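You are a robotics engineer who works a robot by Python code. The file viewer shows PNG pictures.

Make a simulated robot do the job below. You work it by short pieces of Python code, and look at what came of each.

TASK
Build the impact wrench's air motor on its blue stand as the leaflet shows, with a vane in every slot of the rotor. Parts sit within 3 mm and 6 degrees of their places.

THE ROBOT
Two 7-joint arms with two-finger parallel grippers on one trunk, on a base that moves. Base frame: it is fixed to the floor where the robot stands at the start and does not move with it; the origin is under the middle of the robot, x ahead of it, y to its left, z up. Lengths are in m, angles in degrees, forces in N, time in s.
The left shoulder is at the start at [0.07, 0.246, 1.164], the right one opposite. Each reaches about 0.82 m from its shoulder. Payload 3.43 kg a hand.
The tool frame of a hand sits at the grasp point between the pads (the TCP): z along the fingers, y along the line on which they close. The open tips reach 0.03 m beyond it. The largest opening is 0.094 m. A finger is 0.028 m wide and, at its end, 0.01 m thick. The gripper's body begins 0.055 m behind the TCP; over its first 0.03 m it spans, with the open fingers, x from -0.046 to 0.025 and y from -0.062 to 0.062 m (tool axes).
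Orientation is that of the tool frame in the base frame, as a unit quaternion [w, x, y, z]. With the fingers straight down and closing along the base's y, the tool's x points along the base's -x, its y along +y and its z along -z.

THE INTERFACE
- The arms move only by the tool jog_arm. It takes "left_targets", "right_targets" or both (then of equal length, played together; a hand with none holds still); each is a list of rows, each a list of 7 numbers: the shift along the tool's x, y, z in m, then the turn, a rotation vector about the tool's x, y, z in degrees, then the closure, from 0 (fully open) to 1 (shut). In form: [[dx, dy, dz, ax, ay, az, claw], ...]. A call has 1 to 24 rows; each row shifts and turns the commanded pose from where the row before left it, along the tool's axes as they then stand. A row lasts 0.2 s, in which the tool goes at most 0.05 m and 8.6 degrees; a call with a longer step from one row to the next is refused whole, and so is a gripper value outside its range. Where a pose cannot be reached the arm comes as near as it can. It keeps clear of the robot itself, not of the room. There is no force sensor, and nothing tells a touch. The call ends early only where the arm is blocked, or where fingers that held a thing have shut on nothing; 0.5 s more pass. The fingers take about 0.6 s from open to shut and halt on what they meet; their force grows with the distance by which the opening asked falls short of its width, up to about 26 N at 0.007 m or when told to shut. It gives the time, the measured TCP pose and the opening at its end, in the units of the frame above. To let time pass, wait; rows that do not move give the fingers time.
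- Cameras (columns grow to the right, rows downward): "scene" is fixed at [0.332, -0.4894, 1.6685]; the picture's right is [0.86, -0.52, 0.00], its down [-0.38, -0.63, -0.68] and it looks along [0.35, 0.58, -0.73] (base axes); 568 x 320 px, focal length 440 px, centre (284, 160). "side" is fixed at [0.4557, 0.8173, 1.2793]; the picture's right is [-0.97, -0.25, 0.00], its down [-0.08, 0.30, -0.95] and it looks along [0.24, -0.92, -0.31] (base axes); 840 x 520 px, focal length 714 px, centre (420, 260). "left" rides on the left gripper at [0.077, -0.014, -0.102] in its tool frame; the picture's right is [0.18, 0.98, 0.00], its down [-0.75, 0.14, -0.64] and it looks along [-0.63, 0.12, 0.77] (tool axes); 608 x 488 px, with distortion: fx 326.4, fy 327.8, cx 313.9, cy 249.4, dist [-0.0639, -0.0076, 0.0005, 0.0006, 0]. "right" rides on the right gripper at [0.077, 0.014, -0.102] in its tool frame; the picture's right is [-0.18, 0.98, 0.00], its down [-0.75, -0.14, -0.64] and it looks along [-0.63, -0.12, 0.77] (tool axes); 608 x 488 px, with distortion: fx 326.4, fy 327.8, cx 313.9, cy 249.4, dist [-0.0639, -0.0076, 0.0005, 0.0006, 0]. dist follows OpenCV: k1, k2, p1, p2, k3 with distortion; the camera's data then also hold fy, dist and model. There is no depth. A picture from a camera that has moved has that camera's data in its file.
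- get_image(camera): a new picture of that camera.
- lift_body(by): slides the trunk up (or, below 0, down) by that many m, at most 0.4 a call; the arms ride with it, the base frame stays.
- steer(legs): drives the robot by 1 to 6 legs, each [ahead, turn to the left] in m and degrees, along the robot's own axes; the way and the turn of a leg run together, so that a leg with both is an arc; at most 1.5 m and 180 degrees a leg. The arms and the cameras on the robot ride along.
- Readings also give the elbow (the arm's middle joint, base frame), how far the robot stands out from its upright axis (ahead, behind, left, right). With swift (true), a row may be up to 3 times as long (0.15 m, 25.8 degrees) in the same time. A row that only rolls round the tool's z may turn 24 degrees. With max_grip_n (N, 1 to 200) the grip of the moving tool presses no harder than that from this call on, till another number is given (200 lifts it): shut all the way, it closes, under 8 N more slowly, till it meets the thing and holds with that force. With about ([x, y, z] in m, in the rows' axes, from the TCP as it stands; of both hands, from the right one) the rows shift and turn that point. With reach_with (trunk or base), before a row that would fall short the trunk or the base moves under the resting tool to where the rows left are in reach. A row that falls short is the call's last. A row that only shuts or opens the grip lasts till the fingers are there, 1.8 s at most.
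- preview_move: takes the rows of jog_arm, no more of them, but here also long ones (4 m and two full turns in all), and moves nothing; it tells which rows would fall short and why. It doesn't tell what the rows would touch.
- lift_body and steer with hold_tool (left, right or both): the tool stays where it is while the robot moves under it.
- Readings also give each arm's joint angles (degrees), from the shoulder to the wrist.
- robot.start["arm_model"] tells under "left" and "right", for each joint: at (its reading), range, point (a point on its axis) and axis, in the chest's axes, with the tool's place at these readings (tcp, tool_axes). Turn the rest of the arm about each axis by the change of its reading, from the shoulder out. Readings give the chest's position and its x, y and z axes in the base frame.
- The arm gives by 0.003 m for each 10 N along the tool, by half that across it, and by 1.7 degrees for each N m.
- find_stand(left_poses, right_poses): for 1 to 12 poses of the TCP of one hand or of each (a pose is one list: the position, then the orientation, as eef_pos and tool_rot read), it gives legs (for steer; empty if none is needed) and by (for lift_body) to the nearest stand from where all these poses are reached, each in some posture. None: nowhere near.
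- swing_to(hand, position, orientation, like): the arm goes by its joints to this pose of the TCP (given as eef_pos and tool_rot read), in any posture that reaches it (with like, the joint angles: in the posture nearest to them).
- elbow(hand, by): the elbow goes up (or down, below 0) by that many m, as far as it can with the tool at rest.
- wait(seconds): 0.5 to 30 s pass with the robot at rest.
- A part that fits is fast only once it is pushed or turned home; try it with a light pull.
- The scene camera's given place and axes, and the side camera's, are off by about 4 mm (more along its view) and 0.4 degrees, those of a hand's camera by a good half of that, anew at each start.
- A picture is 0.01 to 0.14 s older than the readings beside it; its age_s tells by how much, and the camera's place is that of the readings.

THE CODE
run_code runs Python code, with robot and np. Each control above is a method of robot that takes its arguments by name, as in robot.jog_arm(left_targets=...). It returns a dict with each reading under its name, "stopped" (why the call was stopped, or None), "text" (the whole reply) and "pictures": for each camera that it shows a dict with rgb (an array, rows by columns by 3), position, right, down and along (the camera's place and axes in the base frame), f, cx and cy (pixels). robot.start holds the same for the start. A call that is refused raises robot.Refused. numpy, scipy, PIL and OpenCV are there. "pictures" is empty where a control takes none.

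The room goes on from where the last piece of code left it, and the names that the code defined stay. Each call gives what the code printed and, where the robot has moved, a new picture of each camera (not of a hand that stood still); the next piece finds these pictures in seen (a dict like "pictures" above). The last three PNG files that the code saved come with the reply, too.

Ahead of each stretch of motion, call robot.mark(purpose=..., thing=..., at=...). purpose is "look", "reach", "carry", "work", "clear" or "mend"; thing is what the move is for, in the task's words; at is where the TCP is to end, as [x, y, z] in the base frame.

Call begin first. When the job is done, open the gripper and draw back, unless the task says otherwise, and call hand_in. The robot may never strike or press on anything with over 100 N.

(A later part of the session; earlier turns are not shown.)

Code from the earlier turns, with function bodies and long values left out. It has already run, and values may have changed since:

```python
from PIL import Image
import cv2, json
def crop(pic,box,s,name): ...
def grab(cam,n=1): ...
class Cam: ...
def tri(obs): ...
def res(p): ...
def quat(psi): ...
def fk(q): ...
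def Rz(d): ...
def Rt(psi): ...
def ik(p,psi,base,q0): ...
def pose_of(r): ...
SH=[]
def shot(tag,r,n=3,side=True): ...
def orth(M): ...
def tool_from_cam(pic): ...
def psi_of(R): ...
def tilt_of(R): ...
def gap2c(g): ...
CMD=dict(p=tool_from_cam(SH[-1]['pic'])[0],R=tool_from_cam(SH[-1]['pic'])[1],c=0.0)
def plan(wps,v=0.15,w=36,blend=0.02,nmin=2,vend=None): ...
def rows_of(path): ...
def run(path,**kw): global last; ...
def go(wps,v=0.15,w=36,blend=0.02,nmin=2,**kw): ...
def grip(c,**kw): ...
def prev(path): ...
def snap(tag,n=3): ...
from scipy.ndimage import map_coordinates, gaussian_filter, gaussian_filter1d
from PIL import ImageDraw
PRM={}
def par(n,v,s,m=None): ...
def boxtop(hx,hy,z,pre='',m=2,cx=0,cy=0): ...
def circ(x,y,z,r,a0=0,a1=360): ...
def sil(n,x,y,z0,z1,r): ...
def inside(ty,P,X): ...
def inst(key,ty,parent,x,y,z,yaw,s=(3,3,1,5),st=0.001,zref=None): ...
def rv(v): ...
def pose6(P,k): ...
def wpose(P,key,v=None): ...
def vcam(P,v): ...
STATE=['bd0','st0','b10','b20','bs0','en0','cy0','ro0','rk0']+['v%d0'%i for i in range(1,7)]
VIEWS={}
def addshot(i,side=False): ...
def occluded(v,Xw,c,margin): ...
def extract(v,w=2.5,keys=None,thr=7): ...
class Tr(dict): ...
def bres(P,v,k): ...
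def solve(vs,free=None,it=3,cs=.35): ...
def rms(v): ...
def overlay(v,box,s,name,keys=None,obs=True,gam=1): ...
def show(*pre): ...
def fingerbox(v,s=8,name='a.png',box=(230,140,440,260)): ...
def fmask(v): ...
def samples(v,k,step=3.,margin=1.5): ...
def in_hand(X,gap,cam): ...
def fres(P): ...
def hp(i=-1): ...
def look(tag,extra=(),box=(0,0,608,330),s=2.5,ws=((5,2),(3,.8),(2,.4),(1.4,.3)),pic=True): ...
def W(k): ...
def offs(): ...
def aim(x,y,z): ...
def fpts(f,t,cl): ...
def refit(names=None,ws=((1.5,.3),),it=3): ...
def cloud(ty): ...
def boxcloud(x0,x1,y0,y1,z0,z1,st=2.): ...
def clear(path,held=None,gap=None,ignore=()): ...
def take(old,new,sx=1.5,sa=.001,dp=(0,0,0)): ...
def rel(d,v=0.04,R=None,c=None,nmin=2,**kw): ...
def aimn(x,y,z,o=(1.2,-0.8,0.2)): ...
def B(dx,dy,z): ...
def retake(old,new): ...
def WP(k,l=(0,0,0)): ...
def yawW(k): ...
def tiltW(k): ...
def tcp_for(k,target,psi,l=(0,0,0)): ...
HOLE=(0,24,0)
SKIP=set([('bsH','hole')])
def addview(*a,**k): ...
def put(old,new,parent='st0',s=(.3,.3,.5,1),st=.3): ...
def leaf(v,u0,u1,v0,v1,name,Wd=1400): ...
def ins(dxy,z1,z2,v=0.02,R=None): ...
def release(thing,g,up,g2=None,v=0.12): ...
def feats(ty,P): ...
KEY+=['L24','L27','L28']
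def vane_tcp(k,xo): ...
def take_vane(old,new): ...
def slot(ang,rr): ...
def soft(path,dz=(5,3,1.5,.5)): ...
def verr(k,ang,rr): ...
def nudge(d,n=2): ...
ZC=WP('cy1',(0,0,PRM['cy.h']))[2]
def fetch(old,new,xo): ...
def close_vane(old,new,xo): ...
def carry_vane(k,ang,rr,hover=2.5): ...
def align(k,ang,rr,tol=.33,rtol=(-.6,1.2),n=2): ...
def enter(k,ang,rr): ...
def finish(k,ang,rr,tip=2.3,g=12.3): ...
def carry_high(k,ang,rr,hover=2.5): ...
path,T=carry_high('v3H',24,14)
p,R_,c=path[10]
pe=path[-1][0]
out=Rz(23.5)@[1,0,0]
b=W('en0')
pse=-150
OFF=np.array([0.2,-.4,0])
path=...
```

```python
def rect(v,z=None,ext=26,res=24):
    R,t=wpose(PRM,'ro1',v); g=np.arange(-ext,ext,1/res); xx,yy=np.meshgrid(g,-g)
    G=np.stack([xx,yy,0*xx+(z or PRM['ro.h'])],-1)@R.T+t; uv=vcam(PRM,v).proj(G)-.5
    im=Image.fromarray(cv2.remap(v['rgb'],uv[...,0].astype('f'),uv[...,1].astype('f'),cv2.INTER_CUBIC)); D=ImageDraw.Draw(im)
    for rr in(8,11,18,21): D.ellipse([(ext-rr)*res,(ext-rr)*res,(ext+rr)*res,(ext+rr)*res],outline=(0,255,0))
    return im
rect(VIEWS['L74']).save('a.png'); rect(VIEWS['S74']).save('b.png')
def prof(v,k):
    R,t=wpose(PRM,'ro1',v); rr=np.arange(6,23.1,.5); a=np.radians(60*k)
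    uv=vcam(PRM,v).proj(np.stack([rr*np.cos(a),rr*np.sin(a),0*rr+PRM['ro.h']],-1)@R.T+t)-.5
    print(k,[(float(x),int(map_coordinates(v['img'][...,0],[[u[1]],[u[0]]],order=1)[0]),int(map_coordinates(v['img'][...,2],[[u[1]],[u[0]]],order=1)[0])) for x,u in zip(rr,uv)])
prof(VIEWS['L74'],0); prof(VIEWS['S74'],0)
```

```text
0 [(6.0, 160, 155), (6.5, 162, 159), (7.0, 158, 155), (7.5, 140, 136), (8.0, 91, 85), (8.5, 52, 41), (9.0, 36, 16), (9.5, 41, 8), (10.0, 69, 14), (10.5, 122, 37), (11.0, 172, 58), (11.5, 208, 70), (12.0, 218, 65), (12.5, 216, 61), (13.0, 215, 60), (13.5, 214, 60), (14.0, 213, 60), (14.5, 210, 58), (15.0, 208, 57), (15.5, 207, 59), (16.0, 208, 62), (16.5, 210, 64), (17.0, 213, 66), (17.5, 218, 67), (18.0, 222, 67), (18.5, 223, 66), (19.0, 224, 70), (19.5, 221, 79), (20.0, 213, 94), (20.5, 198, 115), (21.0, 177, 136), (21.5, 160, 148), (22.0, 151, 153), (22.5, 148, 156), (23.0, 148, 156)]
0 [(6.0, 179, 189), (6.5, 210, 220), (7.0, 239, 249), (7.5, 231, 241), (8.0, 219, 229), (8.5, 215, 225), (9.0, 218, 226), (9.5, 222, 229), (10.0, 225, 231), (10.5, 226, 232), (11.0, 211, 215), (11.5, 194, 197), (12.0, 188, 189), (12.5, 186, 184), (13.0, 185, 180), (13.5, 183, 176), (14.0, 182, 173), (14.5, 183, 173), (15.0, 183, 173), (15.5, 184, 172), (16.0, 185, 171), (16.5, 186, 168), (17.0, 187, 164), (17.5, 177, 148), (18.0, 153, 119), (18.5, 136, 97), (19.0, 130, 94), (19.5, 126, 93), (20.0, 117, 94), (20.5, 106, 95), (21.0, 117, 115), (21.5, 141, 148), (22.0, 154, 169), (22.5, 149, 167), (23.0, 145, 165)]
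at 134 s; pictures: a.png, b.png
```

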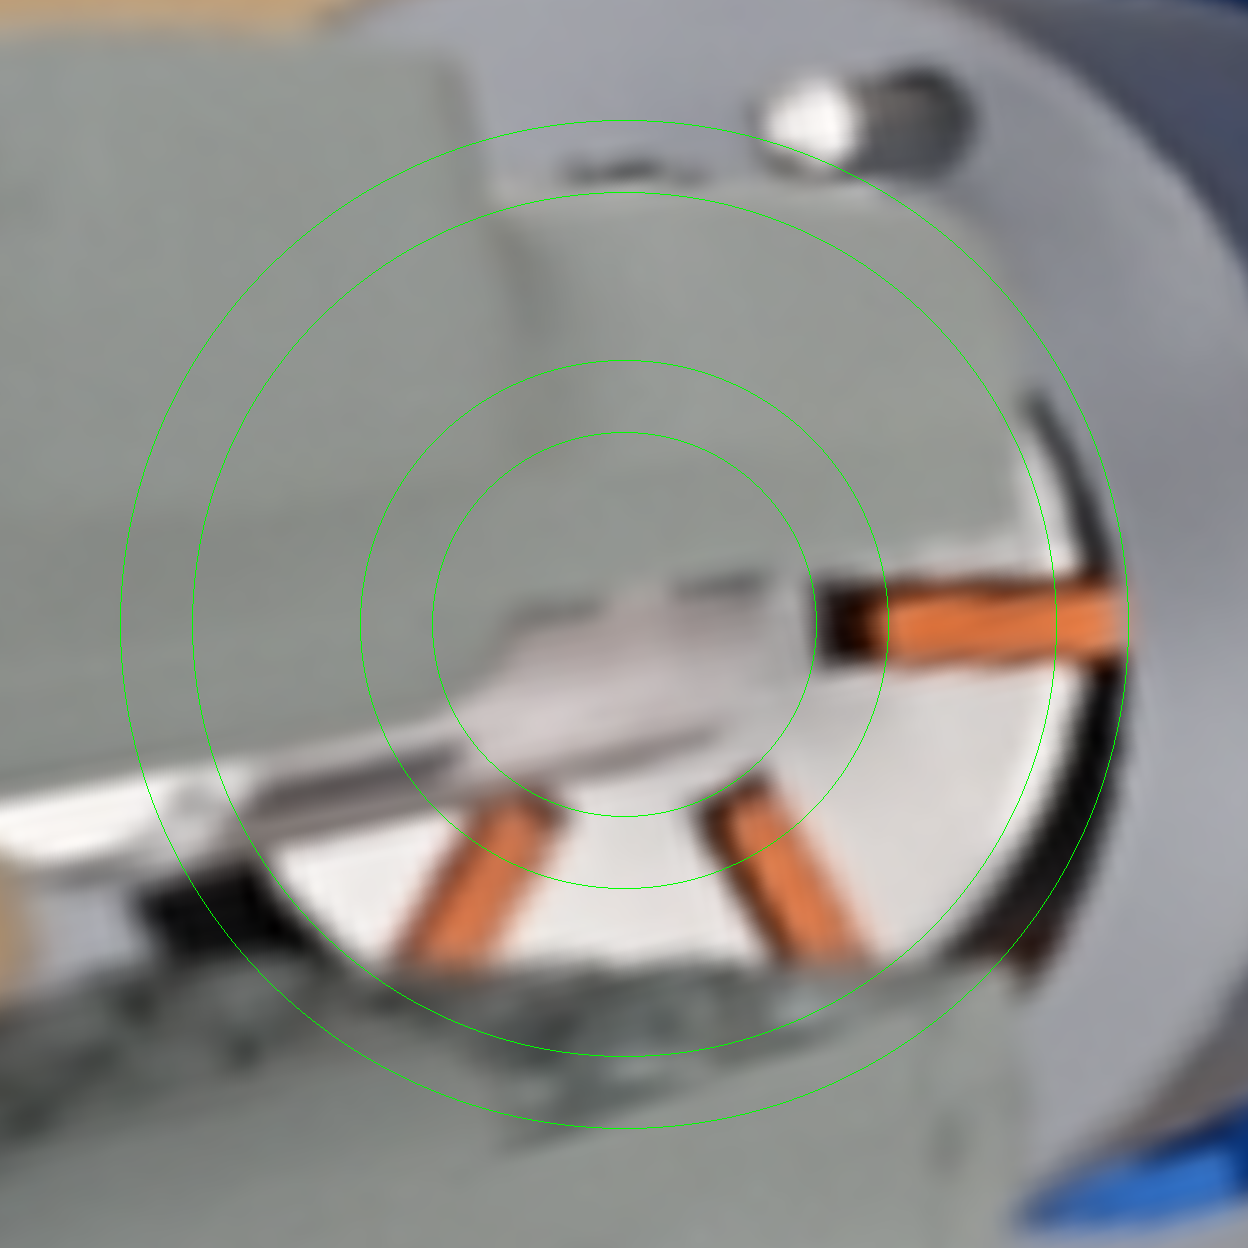

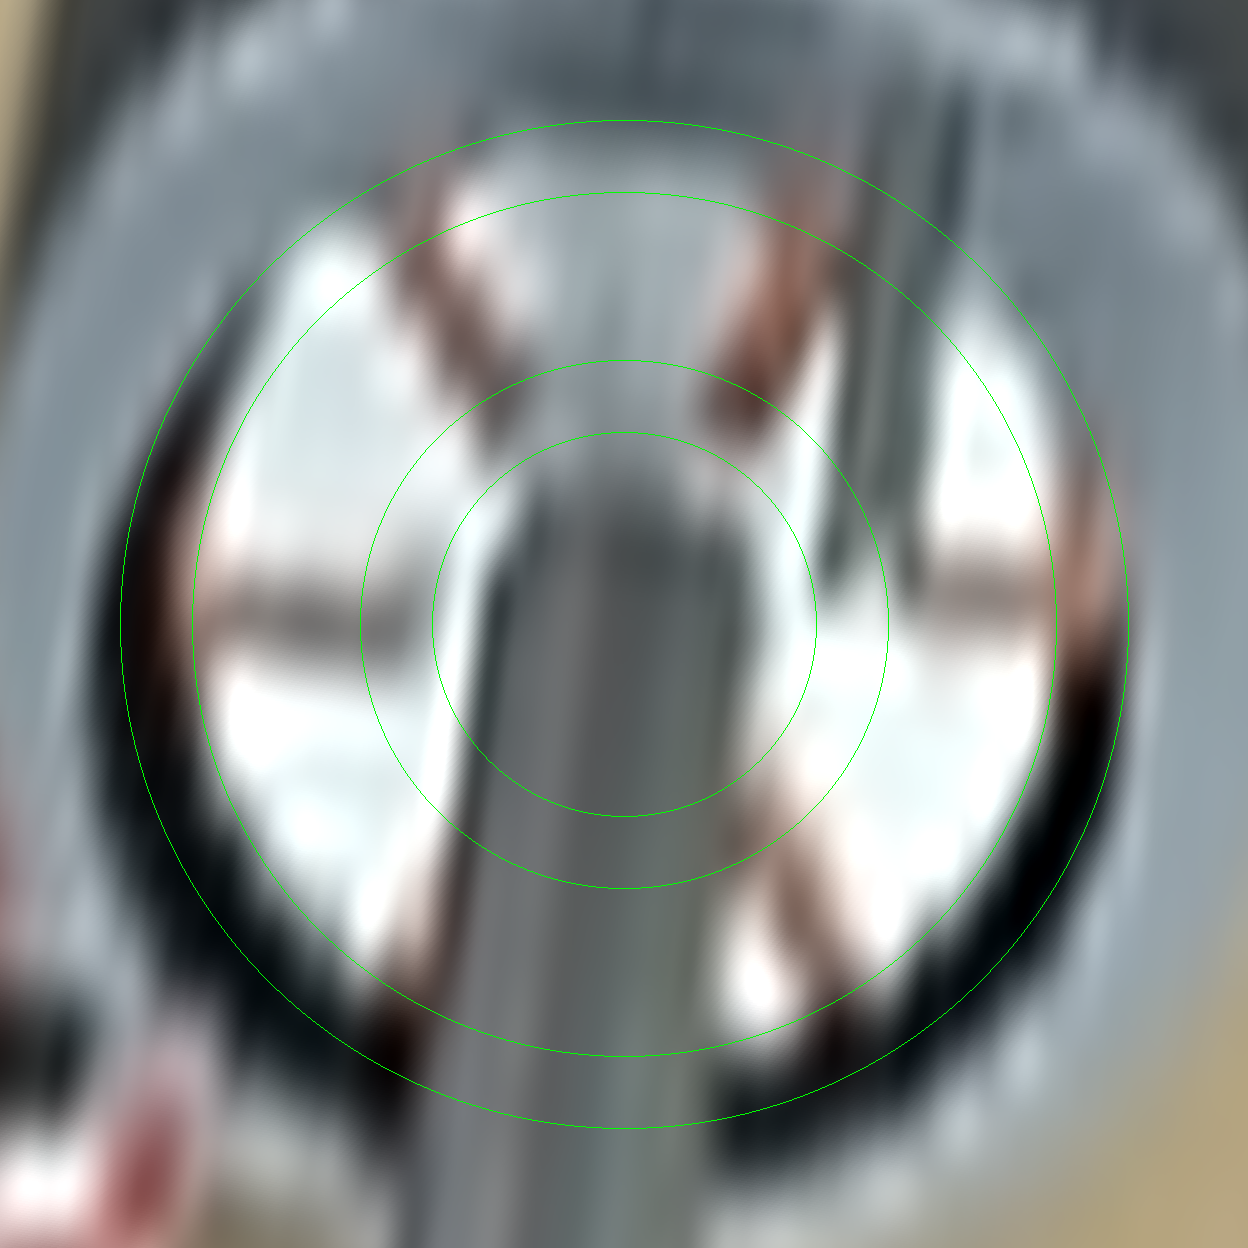

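```python
robot.mark(purpose='reach',thing='grey end plate',at=[b[0]/1e3,b[1]/1e3,0.904])
r=run(path)
v=look('en_above')
KEY+=['L40','L54','L75']
for k in ['L40','L54','L75']: VIEWS[k]['skip']|={'ro1'}
ro_keep={n:PRM[n] for n in PRM if n.startswith('ro1.')}
refit(names=KEY,ws=((1.6,.3),))
show('left','en','en0','st0','h75','pin'); print(W('en0'),hp(),rms(v))
overlay(v,(230,90,420,260),7,'b.png')
PRM.update(ro_keep)
```

```text
t 136.7 cmd [0.7552 0.2108 0.928 ] -150.0 | read-cmd mm [ 0.2 -0.3 -0.8] psi -149.98 tilt [-0.19 -0.17] gap 0.075 q [111.1, 50.2, 51.6, 82.0, -48.3, -84.2, -89.4]
75 en_above cam-tool - cmd mm [ 1.76 -1.28 -0.29] psi -149.86 tilt [-0.22 -0.2 ]
  actual [ 756.19  209.69  928.19 -149.87   -0.14    0.27] act-cmd [ 0.94 -1.1   0.19] 0.13 sd [0.09 0.06 0.14]
   {'bd0': (16, 0.15), 'st0': (6, 0.26), 'en0': (122, 0.12)}
left {'tx': ((-0.26), 0.15), 'ty': ((-1.94), 0.12), 'tz': ((-0.51), 0.22), 'wx': ((0.04), 0.02), 'wy': ((-0.27), 0.04), 'wz': ((-0.01), 0.05), 'bias': ((0.24), 0.01)}
en {'R': ((28.22), 0.04), 'h': ((14.4), 0.1), 'rp': ((14.35), 0.04), 'dp': ((5.97), 0.08), 'r': ((6.32), 0.03), 'rh': ((2.3), 0.03)}
en0 {'x': ((755.44), 0.2), 'y': ((210.46), 0.2), 'a': ((-80.04), 0.13)}
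st0 {'x': ((666.33), 0.12), 'y': ((88.18), 0.13), 'a': ((-6.27), 0.06)}
h75 {'x': ((756.15), 0.24), 'y': ((209.7), 0.2), 'z': ((928.1), 0.19), 'a': ((-149.85), 0.06), 'rx': ((-0.14), 0.05), 'ry': ((0.26), 0.07)}
pin {'d': ((23.95), 0.04)}
[755.4426 210.4578 870.4707] [ 756.1462  209.696   928.0995 -149.8498   -0.1375    0.2648] {'bd0': (18, 0.16), 'st0': (6, 0.19), 'en0': (123, 0.13)}
at 137 s; pictures: scene, left, side, a.png, b.png
```

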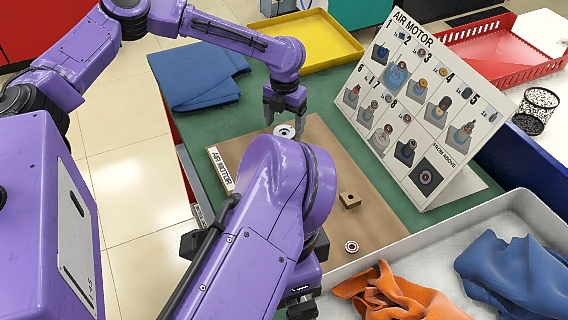

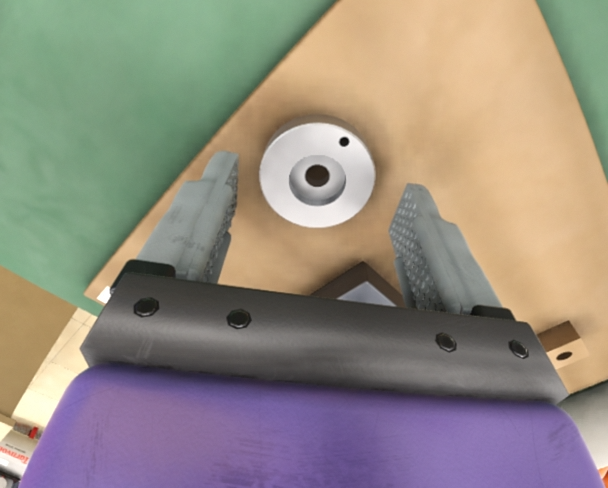

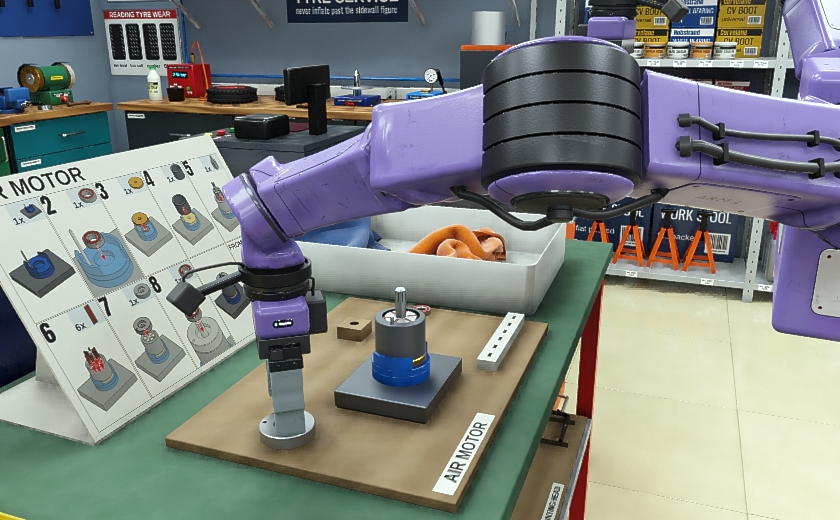

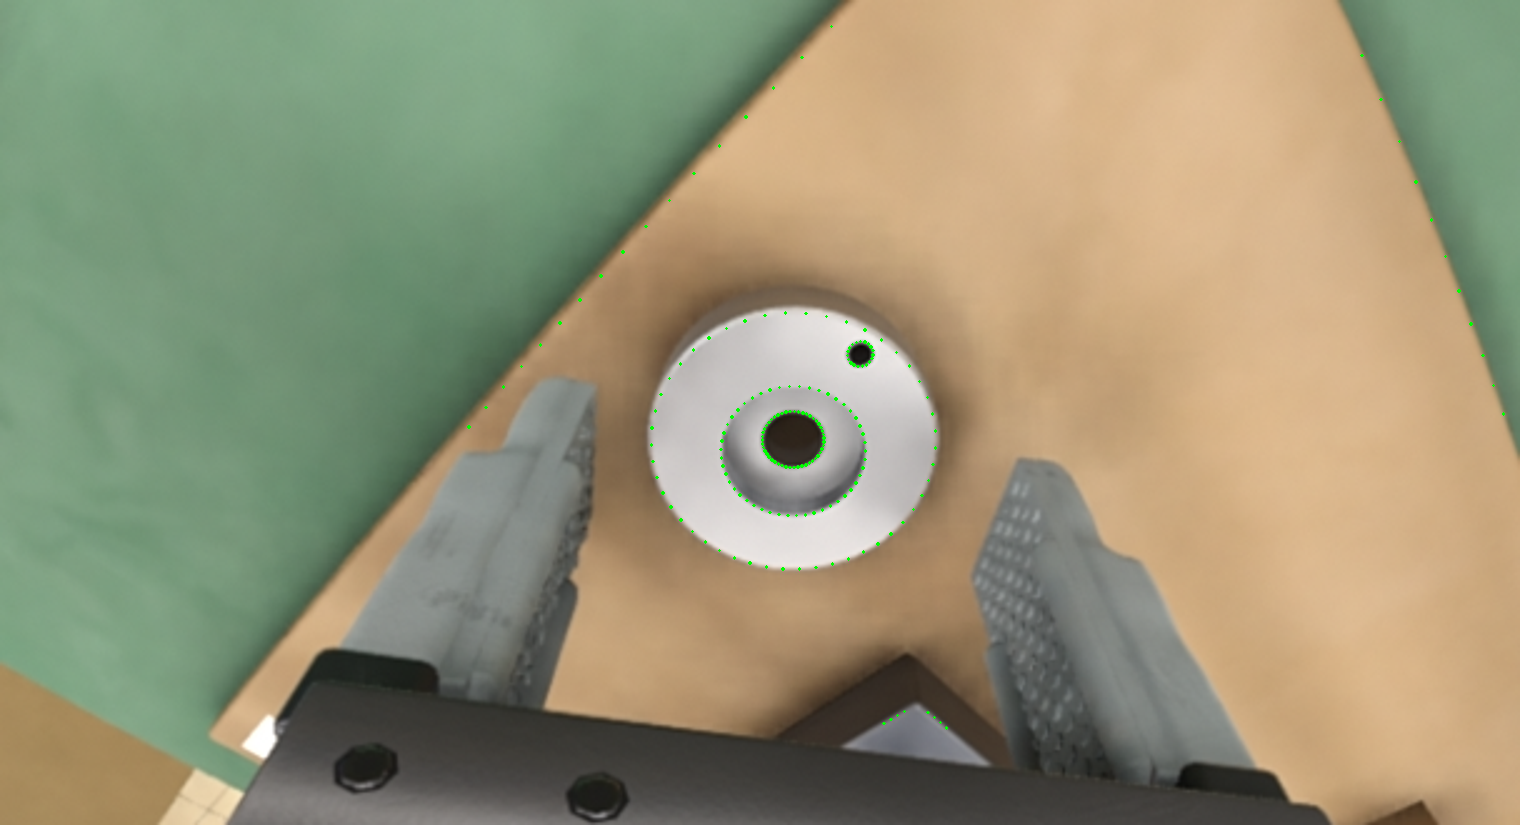

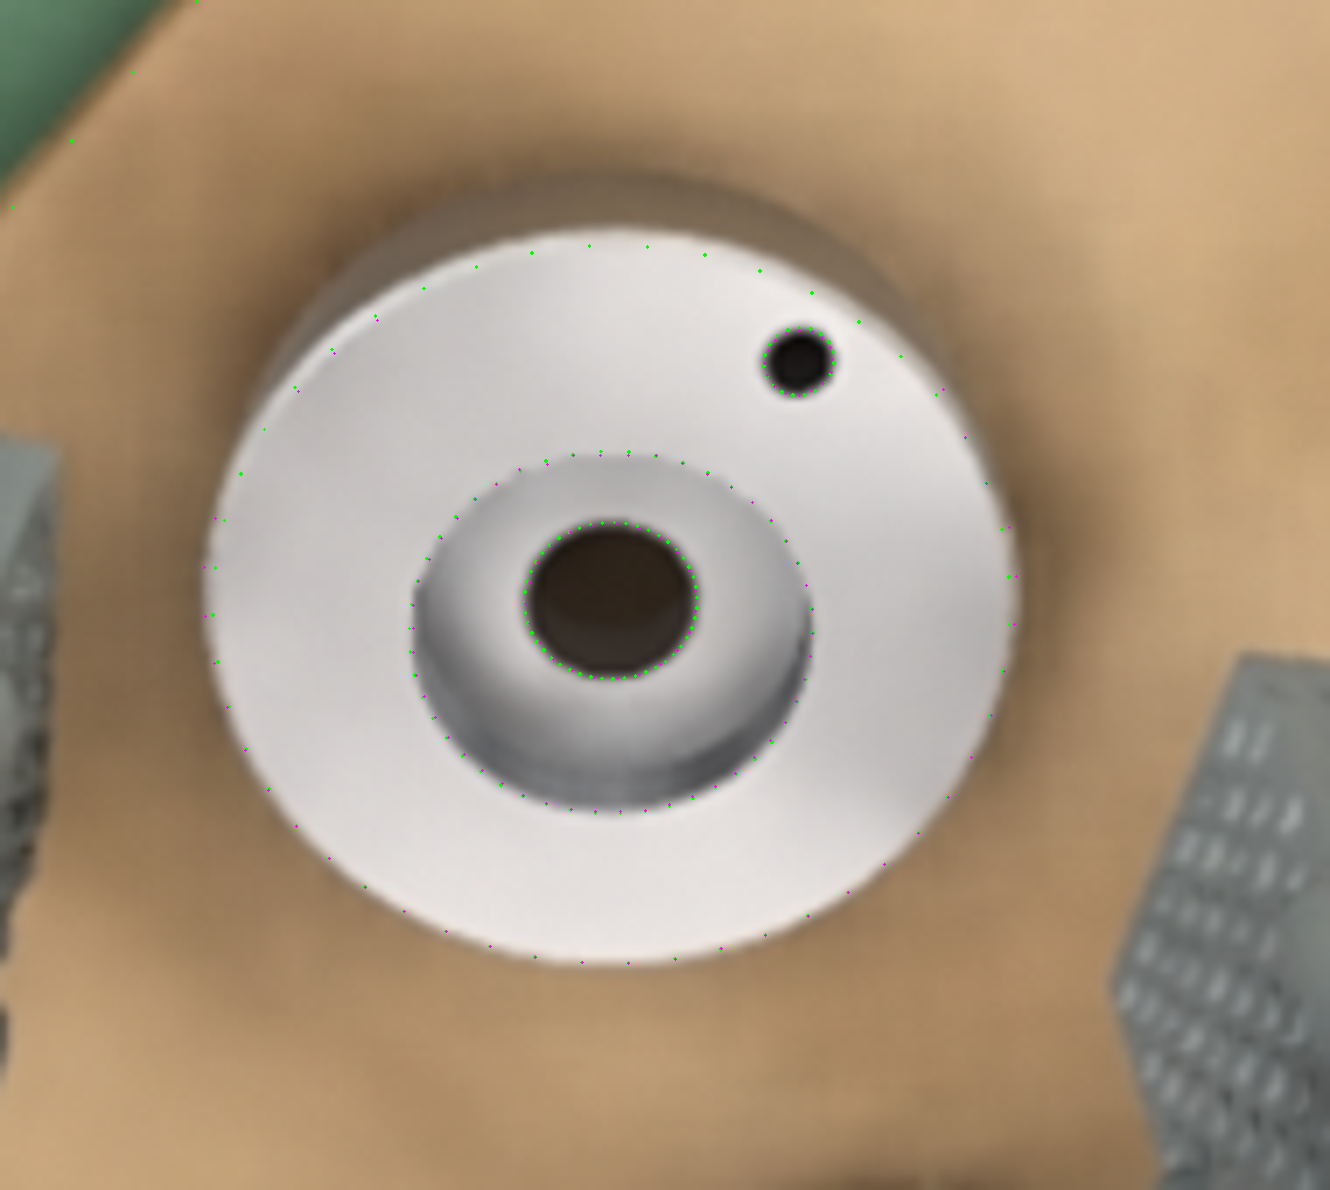

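```python
import inspect
print(CMD, STATE, SKIP)
print(W('en0'), PRM['bd0.z'], OFF, pse)
print({k:round(v,2) for k,v in PRM.items() if k.startswith(('en','b2','ro1','st0','st.','be','b1'))})
```

```text
{'p': array([0.7552, 0.2108, 0.928 ]), 'R': array([[ 0.866,  0.5  ,  0.   ],
       [ 0.5  , -0.866,  0.   ],
       [ 0.   ,  0.   , -1.   ]]), 'c': 0.2127659574468086} ['bd0', 'st0', 'b11', 'b20', 'bs1', 'en0', 'cy1', 'ro1', 'rk0'] {'b11', ('ro1', 'top'), 'bs1', ('cyH', 'hole'), ('roH', 'top'), ('bsH', 'hole'), ('bs1', 'hole'), ('cy1', 'hole')}
[755.4426 210.4578 870.4707] 870.4706792946262 [ 0.2 -0.4  0. ] -150
{'st.hx': np.float64(53.98), 'st.hy': np.float64(63.9), 'st.h': np.float64(20.73), 'st.R': np.float64(33.93), 'st.zs': np.float64(41.94), 'st.rp': np.float64(15.37), 'st.dp': 8.0, 'st.ri': np.float64(30.91), 'st.zw': np.float64(56.28), 'st.pin': np.float64(24.01), 'st.px': np.float64(0.0), 'st.rpin': np.float64(2.02), 'st.zp': 104.3, 'en.R': np.float64(28.22), 'en.h': np.float64(14.4), 'en.rp': np.float64(14.35), 'en.dp': np.float64(5.97), 'en.r': np.float64(6.32), 'en.rh': np.float64(2.3), 'st0.x': np.float64(666.33), 'st0.y': np.float64(88.18), 'st0.z': 0.0, 'st0.a': np.float64(-6.27), 'st0.rx': 0.0, 'st0.ry': 0.0, 'b10.x': np.float64(584.41), 'b10.y': np.float64(134.65), 'b10.z': np.float64(-0.02), 'b10.a': 0.0, 'b10.rx': 0.0, 'b10.ry': 0.0, 'b20.x': np.float64(701.76), 'b20.y': np.float64(-148.71), 'b20.z': 0.0, 'b20.a': 0.0, 'b20.rx': 0.0, 'b20.ry': 0.0, 'en0.x': np.float64(755.44), 'en0.y': np.float64(210.46), 'en0.z': 0.0, 'en0.a': np.float64(-80.04), 'en0.rx': 0.0, 'en0.ry': 0.0, 'b1H.x': np.float64(0.59), 'b1H.y': np.float64(0.0), 'b1H.z': np.float64(-32.9), 'b1H.a': 20.13, 'b1H.rx': np.float64(-0.02), 'b1H.ry': np.float64(-0.05), 'b11.x': np.float64(-0.21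), 'b11.y': np.float64(-0.03), 'b11.z': np.float64(34.01), 'b11.a': 0.0, 'b11.rx': np.float64(-0.06), 'b11.ry': np.float64(0.06), 'ro1.x': np.float64(-0.46), 'ro1.y': np.float64(0.1), 'ro1.z': np.float64(50.47), 'ro1.a': np.float64(29.2), 'ro1.rx': np.float64(-0.0), 'ro1.ry': np.float64(-0.01)}
at 137 s; pictures: none, as the robot has not moved
```

```python
v=look('en_hover2',box=(0,0,608,488),s=2)
from PIL import Image
Image.fromarray(robot.get_image(camera='side')['pictures']['side']['rgb']).resize((1680,1040)).save('b.png')
show('en0','ro1','cy1','st0','b20')
print(PRM['ro.h'],PRM['ro.ls'],ZC, WP('ro1',(0,0,PRM['ro.h'])), WP('ro1',(0,0,PRM['ro.h']+PRM['ro.ls'])))
```

```text
76 en_hover2 cam-tool - cmd mm [ 1.76 -1.28 -0.29] psi -149.86 tilt [-0.22 -0.2 ]
  actual [ 756.14  209.69  928.09 -149.85   -0.14    0.26] act-cmd [ 0.89 -1.11  0.09] 0.15 sd [0.09 0.06 0.13]
   {'bd0': (27, 0.28), 'st0': (6, 0.19), 'en0': (124, 0.13)}
en0 {'x': ((755.44), 0.2), 'y': ((210.46), 0.2), 'a': ((-80.04), 0.13)}
ro1 {'x': ((-0.46), 0.08), 'y': ((0.1), 0.09), 'z': ((50.47), 0.1), 'a': ((29.2), 0.13), 'rx': ((-0.0), 0.09), 'ry': ((-0.01), 0.08)}
cy1 {'x': ((0.15), 0.05), 'y': ((0.37), 0.06), 'z': ((49.94), 0.13), 'a': ((0.49), 0.71), 'rx': ((-0.06), 0.08), 'ry': ((0.0), 0.07)}
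st0 {'x': ((666.33), 0.12), 'y': ((88.18), 0.13), 'a': ((-6.27), 0.06)}
b20 {'x': ((701.76), 0.27), 'y': ((-148.71), 0.26)}
43.6 32.3 964.7558744449676 [665.868   88.334  964.5394] [665.8622  88.3358 996.8394]
at 137 s; pictures: a.png, b.png
```

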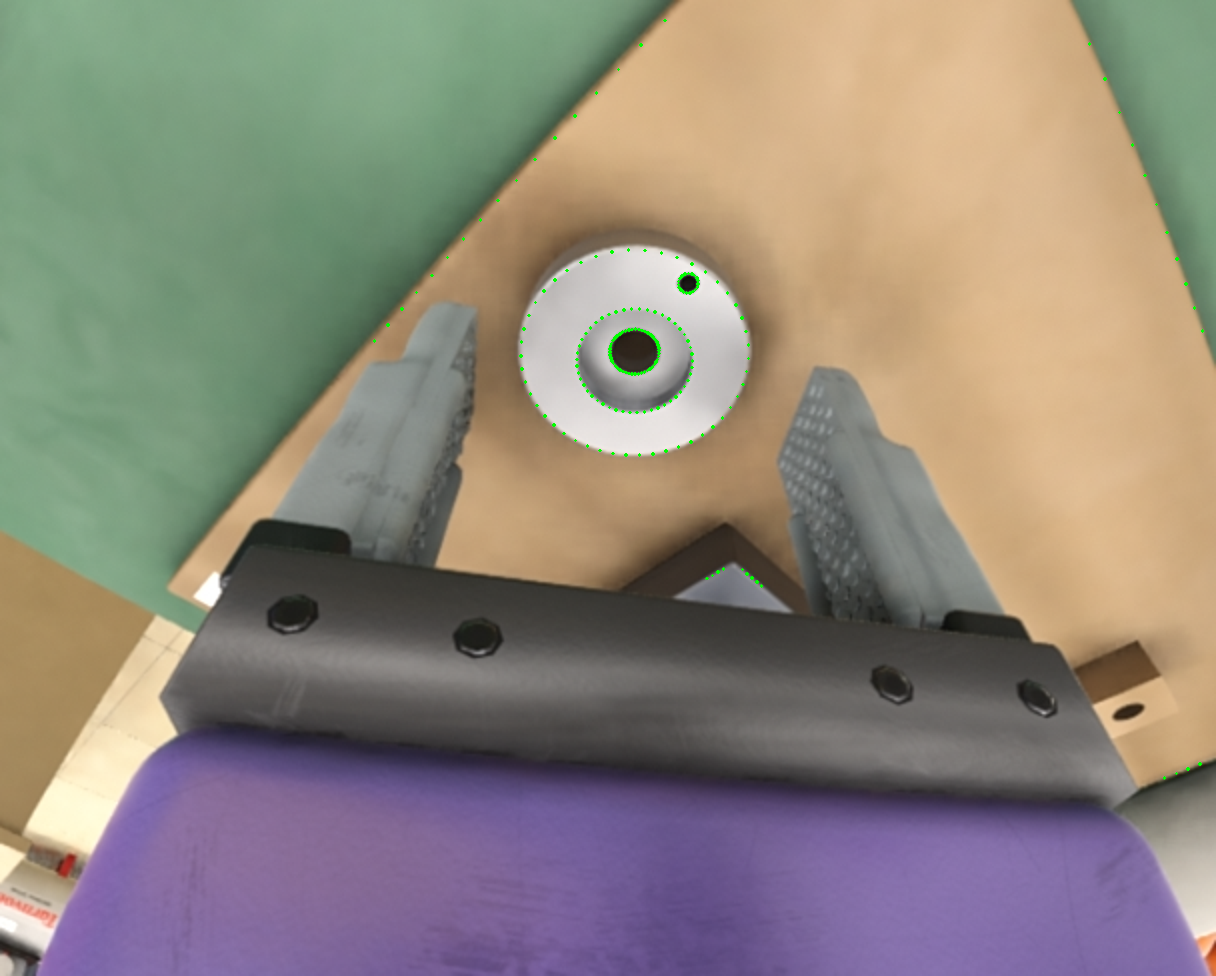

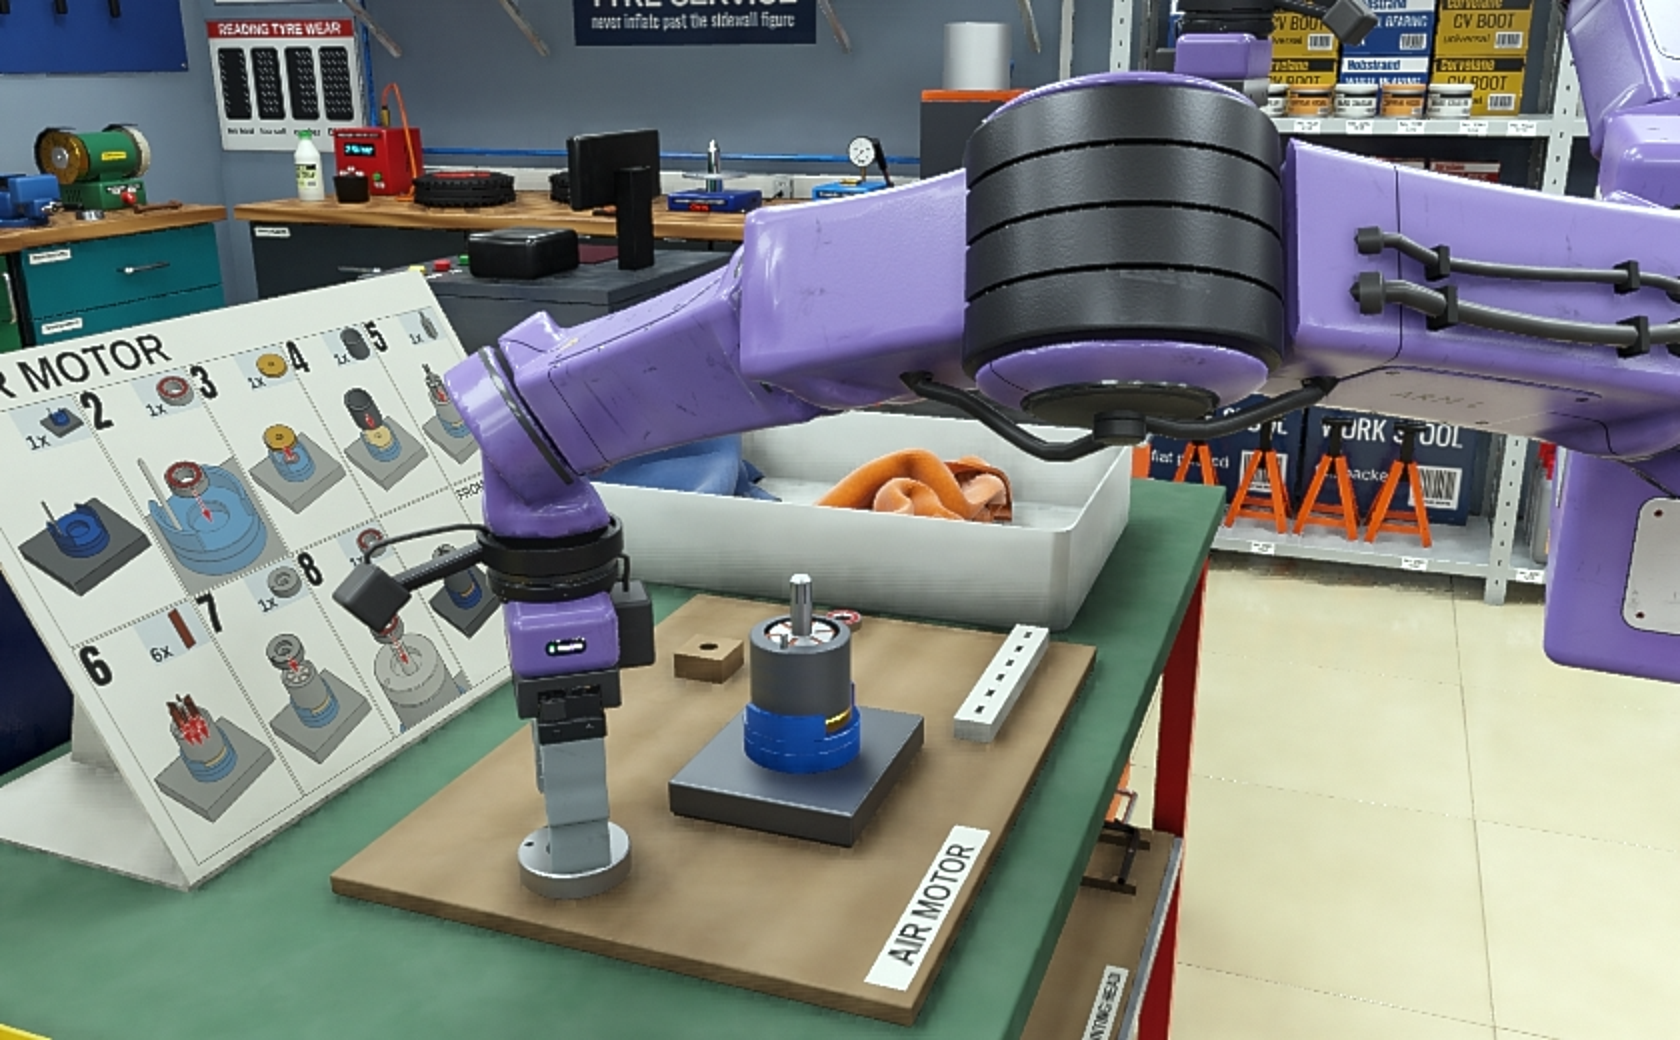

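```python
tg=W('en0'); err=hp()[:2]-tg[:2]; cor=-err+0.5*(offs()[:2]-OFF[:2])
p=np.r_[CMD['p'][:2]+cor/1000,(PRM['bd0.z']+33.3)/1000]
robot.mark(purpose='reach',thing='grey end plate',at=[float(x) for x in p])
go([(p,None,gap2c(.067))],v=0.07)
grip(1.0)
take('en0','enH',sa=2)
v=look('en_grip',extra=['enH'],box=(150,60,480,330),s=4)
retake('en0','enH')
overlay(v,(150,60,480,330),4,'a.png',obs=False)
print(PRM['st0.a']-PRM['enH.a'])
```

```text
t 137.9 cmd [0.7549 0.2112 0.9038] -150.0 | read-cmd mm [ 1.2 -1.1  0.4] psi -149.98 tilt [-0.19 -0.17] gap 0.0682 q [108.5, 49.5, 51.0, 81.2, -50.0, -80.8, -90.8]
t 138.8 cmd [0.7549 0.2112 0.9038] -150.0 | read-cmd mm [ 1.4 -1.3  0.2] psi -149.98 tilt [-0.22 -0.06] gap 0.0574 q [108.5, 49.4, 51.0, 81.0, -49.9, -80.8, -90.8]
in hand [ -0.0525  -0.472  -33.3868] 69.80524771924968
77 en_grip cam-tool - cmd mm [ 2.1  -1.27  0.87] psi -149.88 tilt [-0.15 -0.08]
  actual [ 756.12  209.41  904.14 -149.92   -0.08    0.21] act-cmd [ 1.22 -1.8   0.37] 0.08 sd [0.25 0.13 0.45]
   {'bd0': (30, 0.13), 'enH': (104, 0.14)}
enH {'x': ((0.07), 0.16), 'y': ((0.03), 0.06), 'z': ((-33.84), 0.2), 'a': ((69.89), 0.21), 'rx': ((-0.01), 0.23), 'ry': ((0.36), 0.22)}
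expected [ -0.0657  -1.2242 -33.6659]
enH {'x': ((0.04), 0.13), 'y': ((0.03), 0.05), 'z': ((-33.82), 0.16), 'a': ((69.92), 0.21), 'rx': ((0.02), 0.17), 'ry': ((0.46), 0.2)}
-76.18398018388126
at 139 s; pictures: scene, left, side, a.png
```

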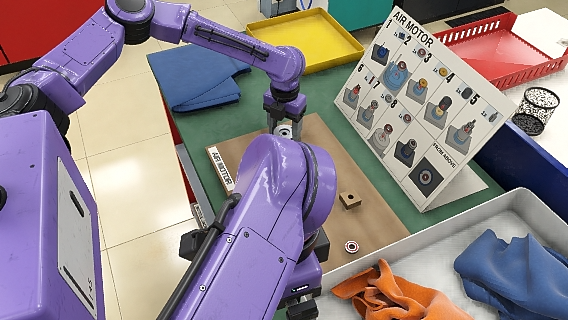

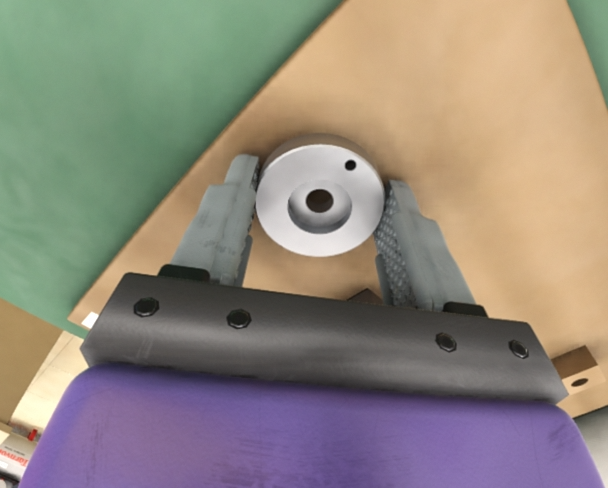

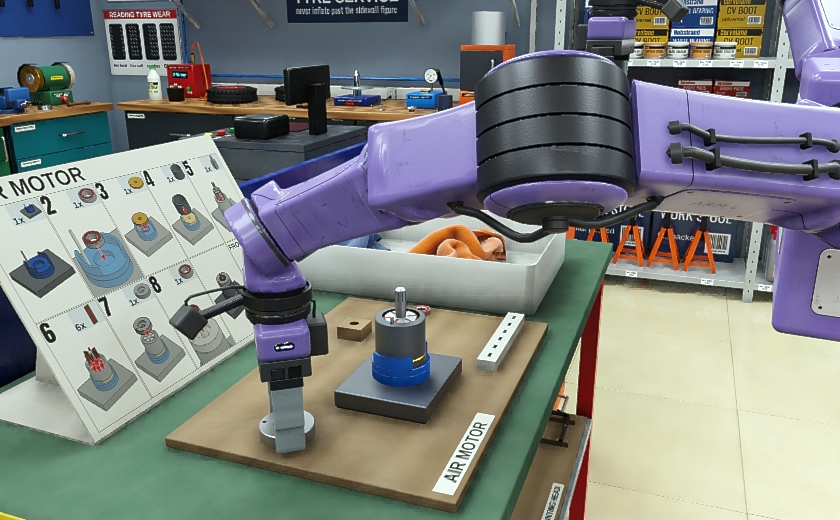

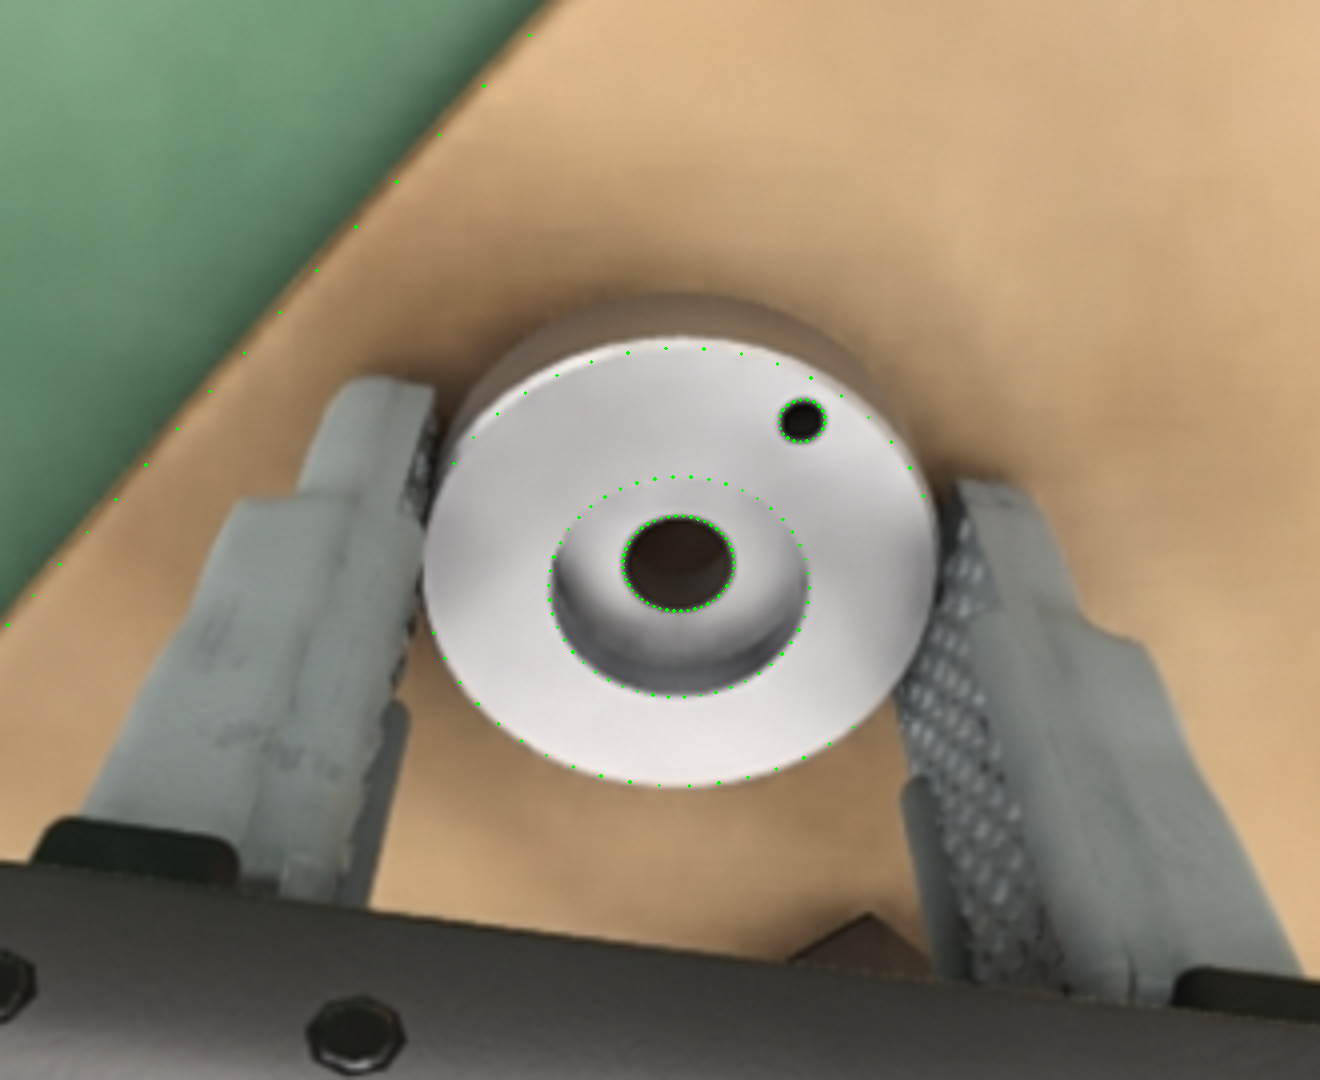

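```python
ST=WP('ro1',(0,0,PRM['ro.h']+PRM['ro.ls'])); PIN=WP('st0',(0,24,PRM['st.zp']))
ps=PRM['st0.a']-PRM['enH.a']-0.6
t=tcp_for('enH',ST+[0.1,0,4],ps); pe=aimn(*t,OFF); print(t,pe,ps)
p0=CMD['p']
path=soft(plan([(p0+[0,0,.025],None,None),(np.r_[p0[:2]*0.62+pe[:2]*0.38,pe[2]+.014],ps-28,None),(pe+[0,0,.010],ps,None)],v=0.14,w=38,blend=0.02),dz=(5.5,3.2,1.3))
clear(path,held='enH',gap=57.4); prev(path)
```

```text
[ 665.9223   88.3647 1034.6592] [0.6657 0.0888 1.0347] -76.78398018388125
clearance 16 - - - - - - - - - 22.2h-ro1 16.1h-ro1 15.5h-ro1 15.2h-ro1 9.7h-ro1 6.5h-ro1 5.2h-ro1
16 every row is in reach
at 139 s; pictures: scene, side
```

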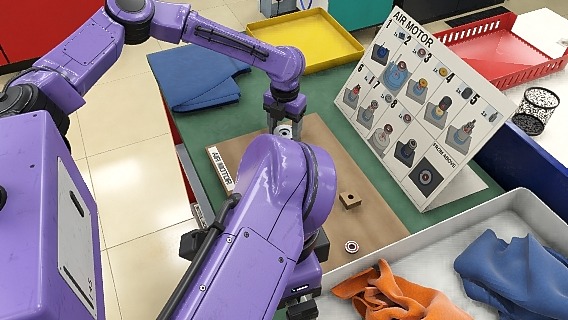

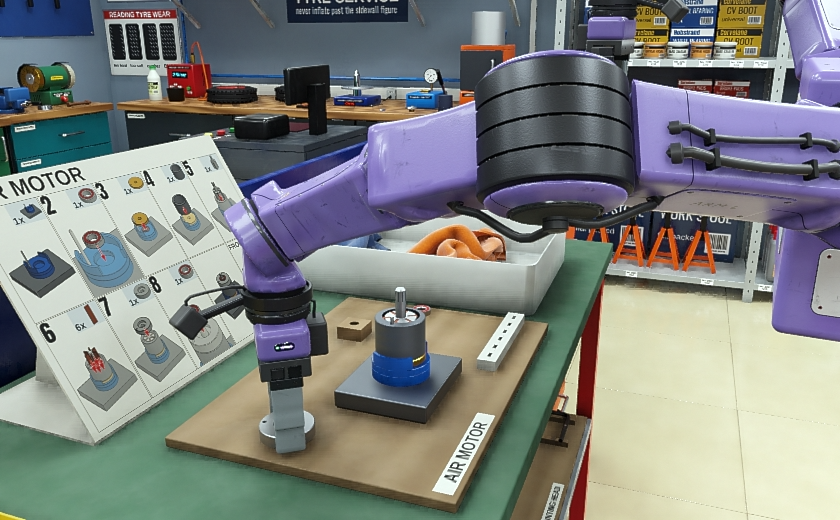

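```python
robot.mark(purpose='carry',thing='grey end plate',at=[float(pe[0]),float(pe[1]),float((ZC+33.8)/1000)])
run(path)
SKIP.add(('enH','hole')); SKIP.add(('enH','r'))
v=look('en_over',box=(100,0,540,330),s=3)
print('centre',W('enH'),'shaft',ST,'d',W('enH')-ST,'hole-pin',WP('enH',HOLE)-PIN,'tilt',tiltW('enH'),'yaw',yawW('enH'))
crop(robot.get_image(camera='side')['pictures']['side'],(350,230,450,360),8,'b.png')
```

```text
t 142.3 cmd [0.6657 0.0888 1.0347] -76.78 | read-cmd mm [ 1.4 -1.8 -1. ] psi -77.09 tilt [-0.05 -0.25] gap 0.0574 q [136.5, 37.7, 40.8, 101.9, -32.8, -82.6, 1.0]
78 en_over cam-tool - cmd mm [-0.79 -0.97 -0.02] psi -76.92 tilt [-0.23 -0.13]
  actual [ 666.22   87.96 1034.37  -76.93   -0.1     0.21] act-cmd [ 0.5  -0.81 -0.29] -0.15 sd [0.09 0.1  0.14]
   {'bd0': (23, 0.06), 'st0': (152, 0.07), 'enH': (73, 0.23), 'cy1': (31, 0.32), 'ro1': (9, 0.98), 'rk0': (49, 0.14)}
centre [ 666.1387   87.8718 1000.5499] shaft [665.8622  88.3358 996.8394] d [ 0.2765 -0.464   3.7105] hole-pin [ 0.1253 -0.3441 25.9129] tilt [ 0.29 -0.36] yaw -7.0173307737296735
at 142 s; pictures: scene, left, side, a.png, b.png
```

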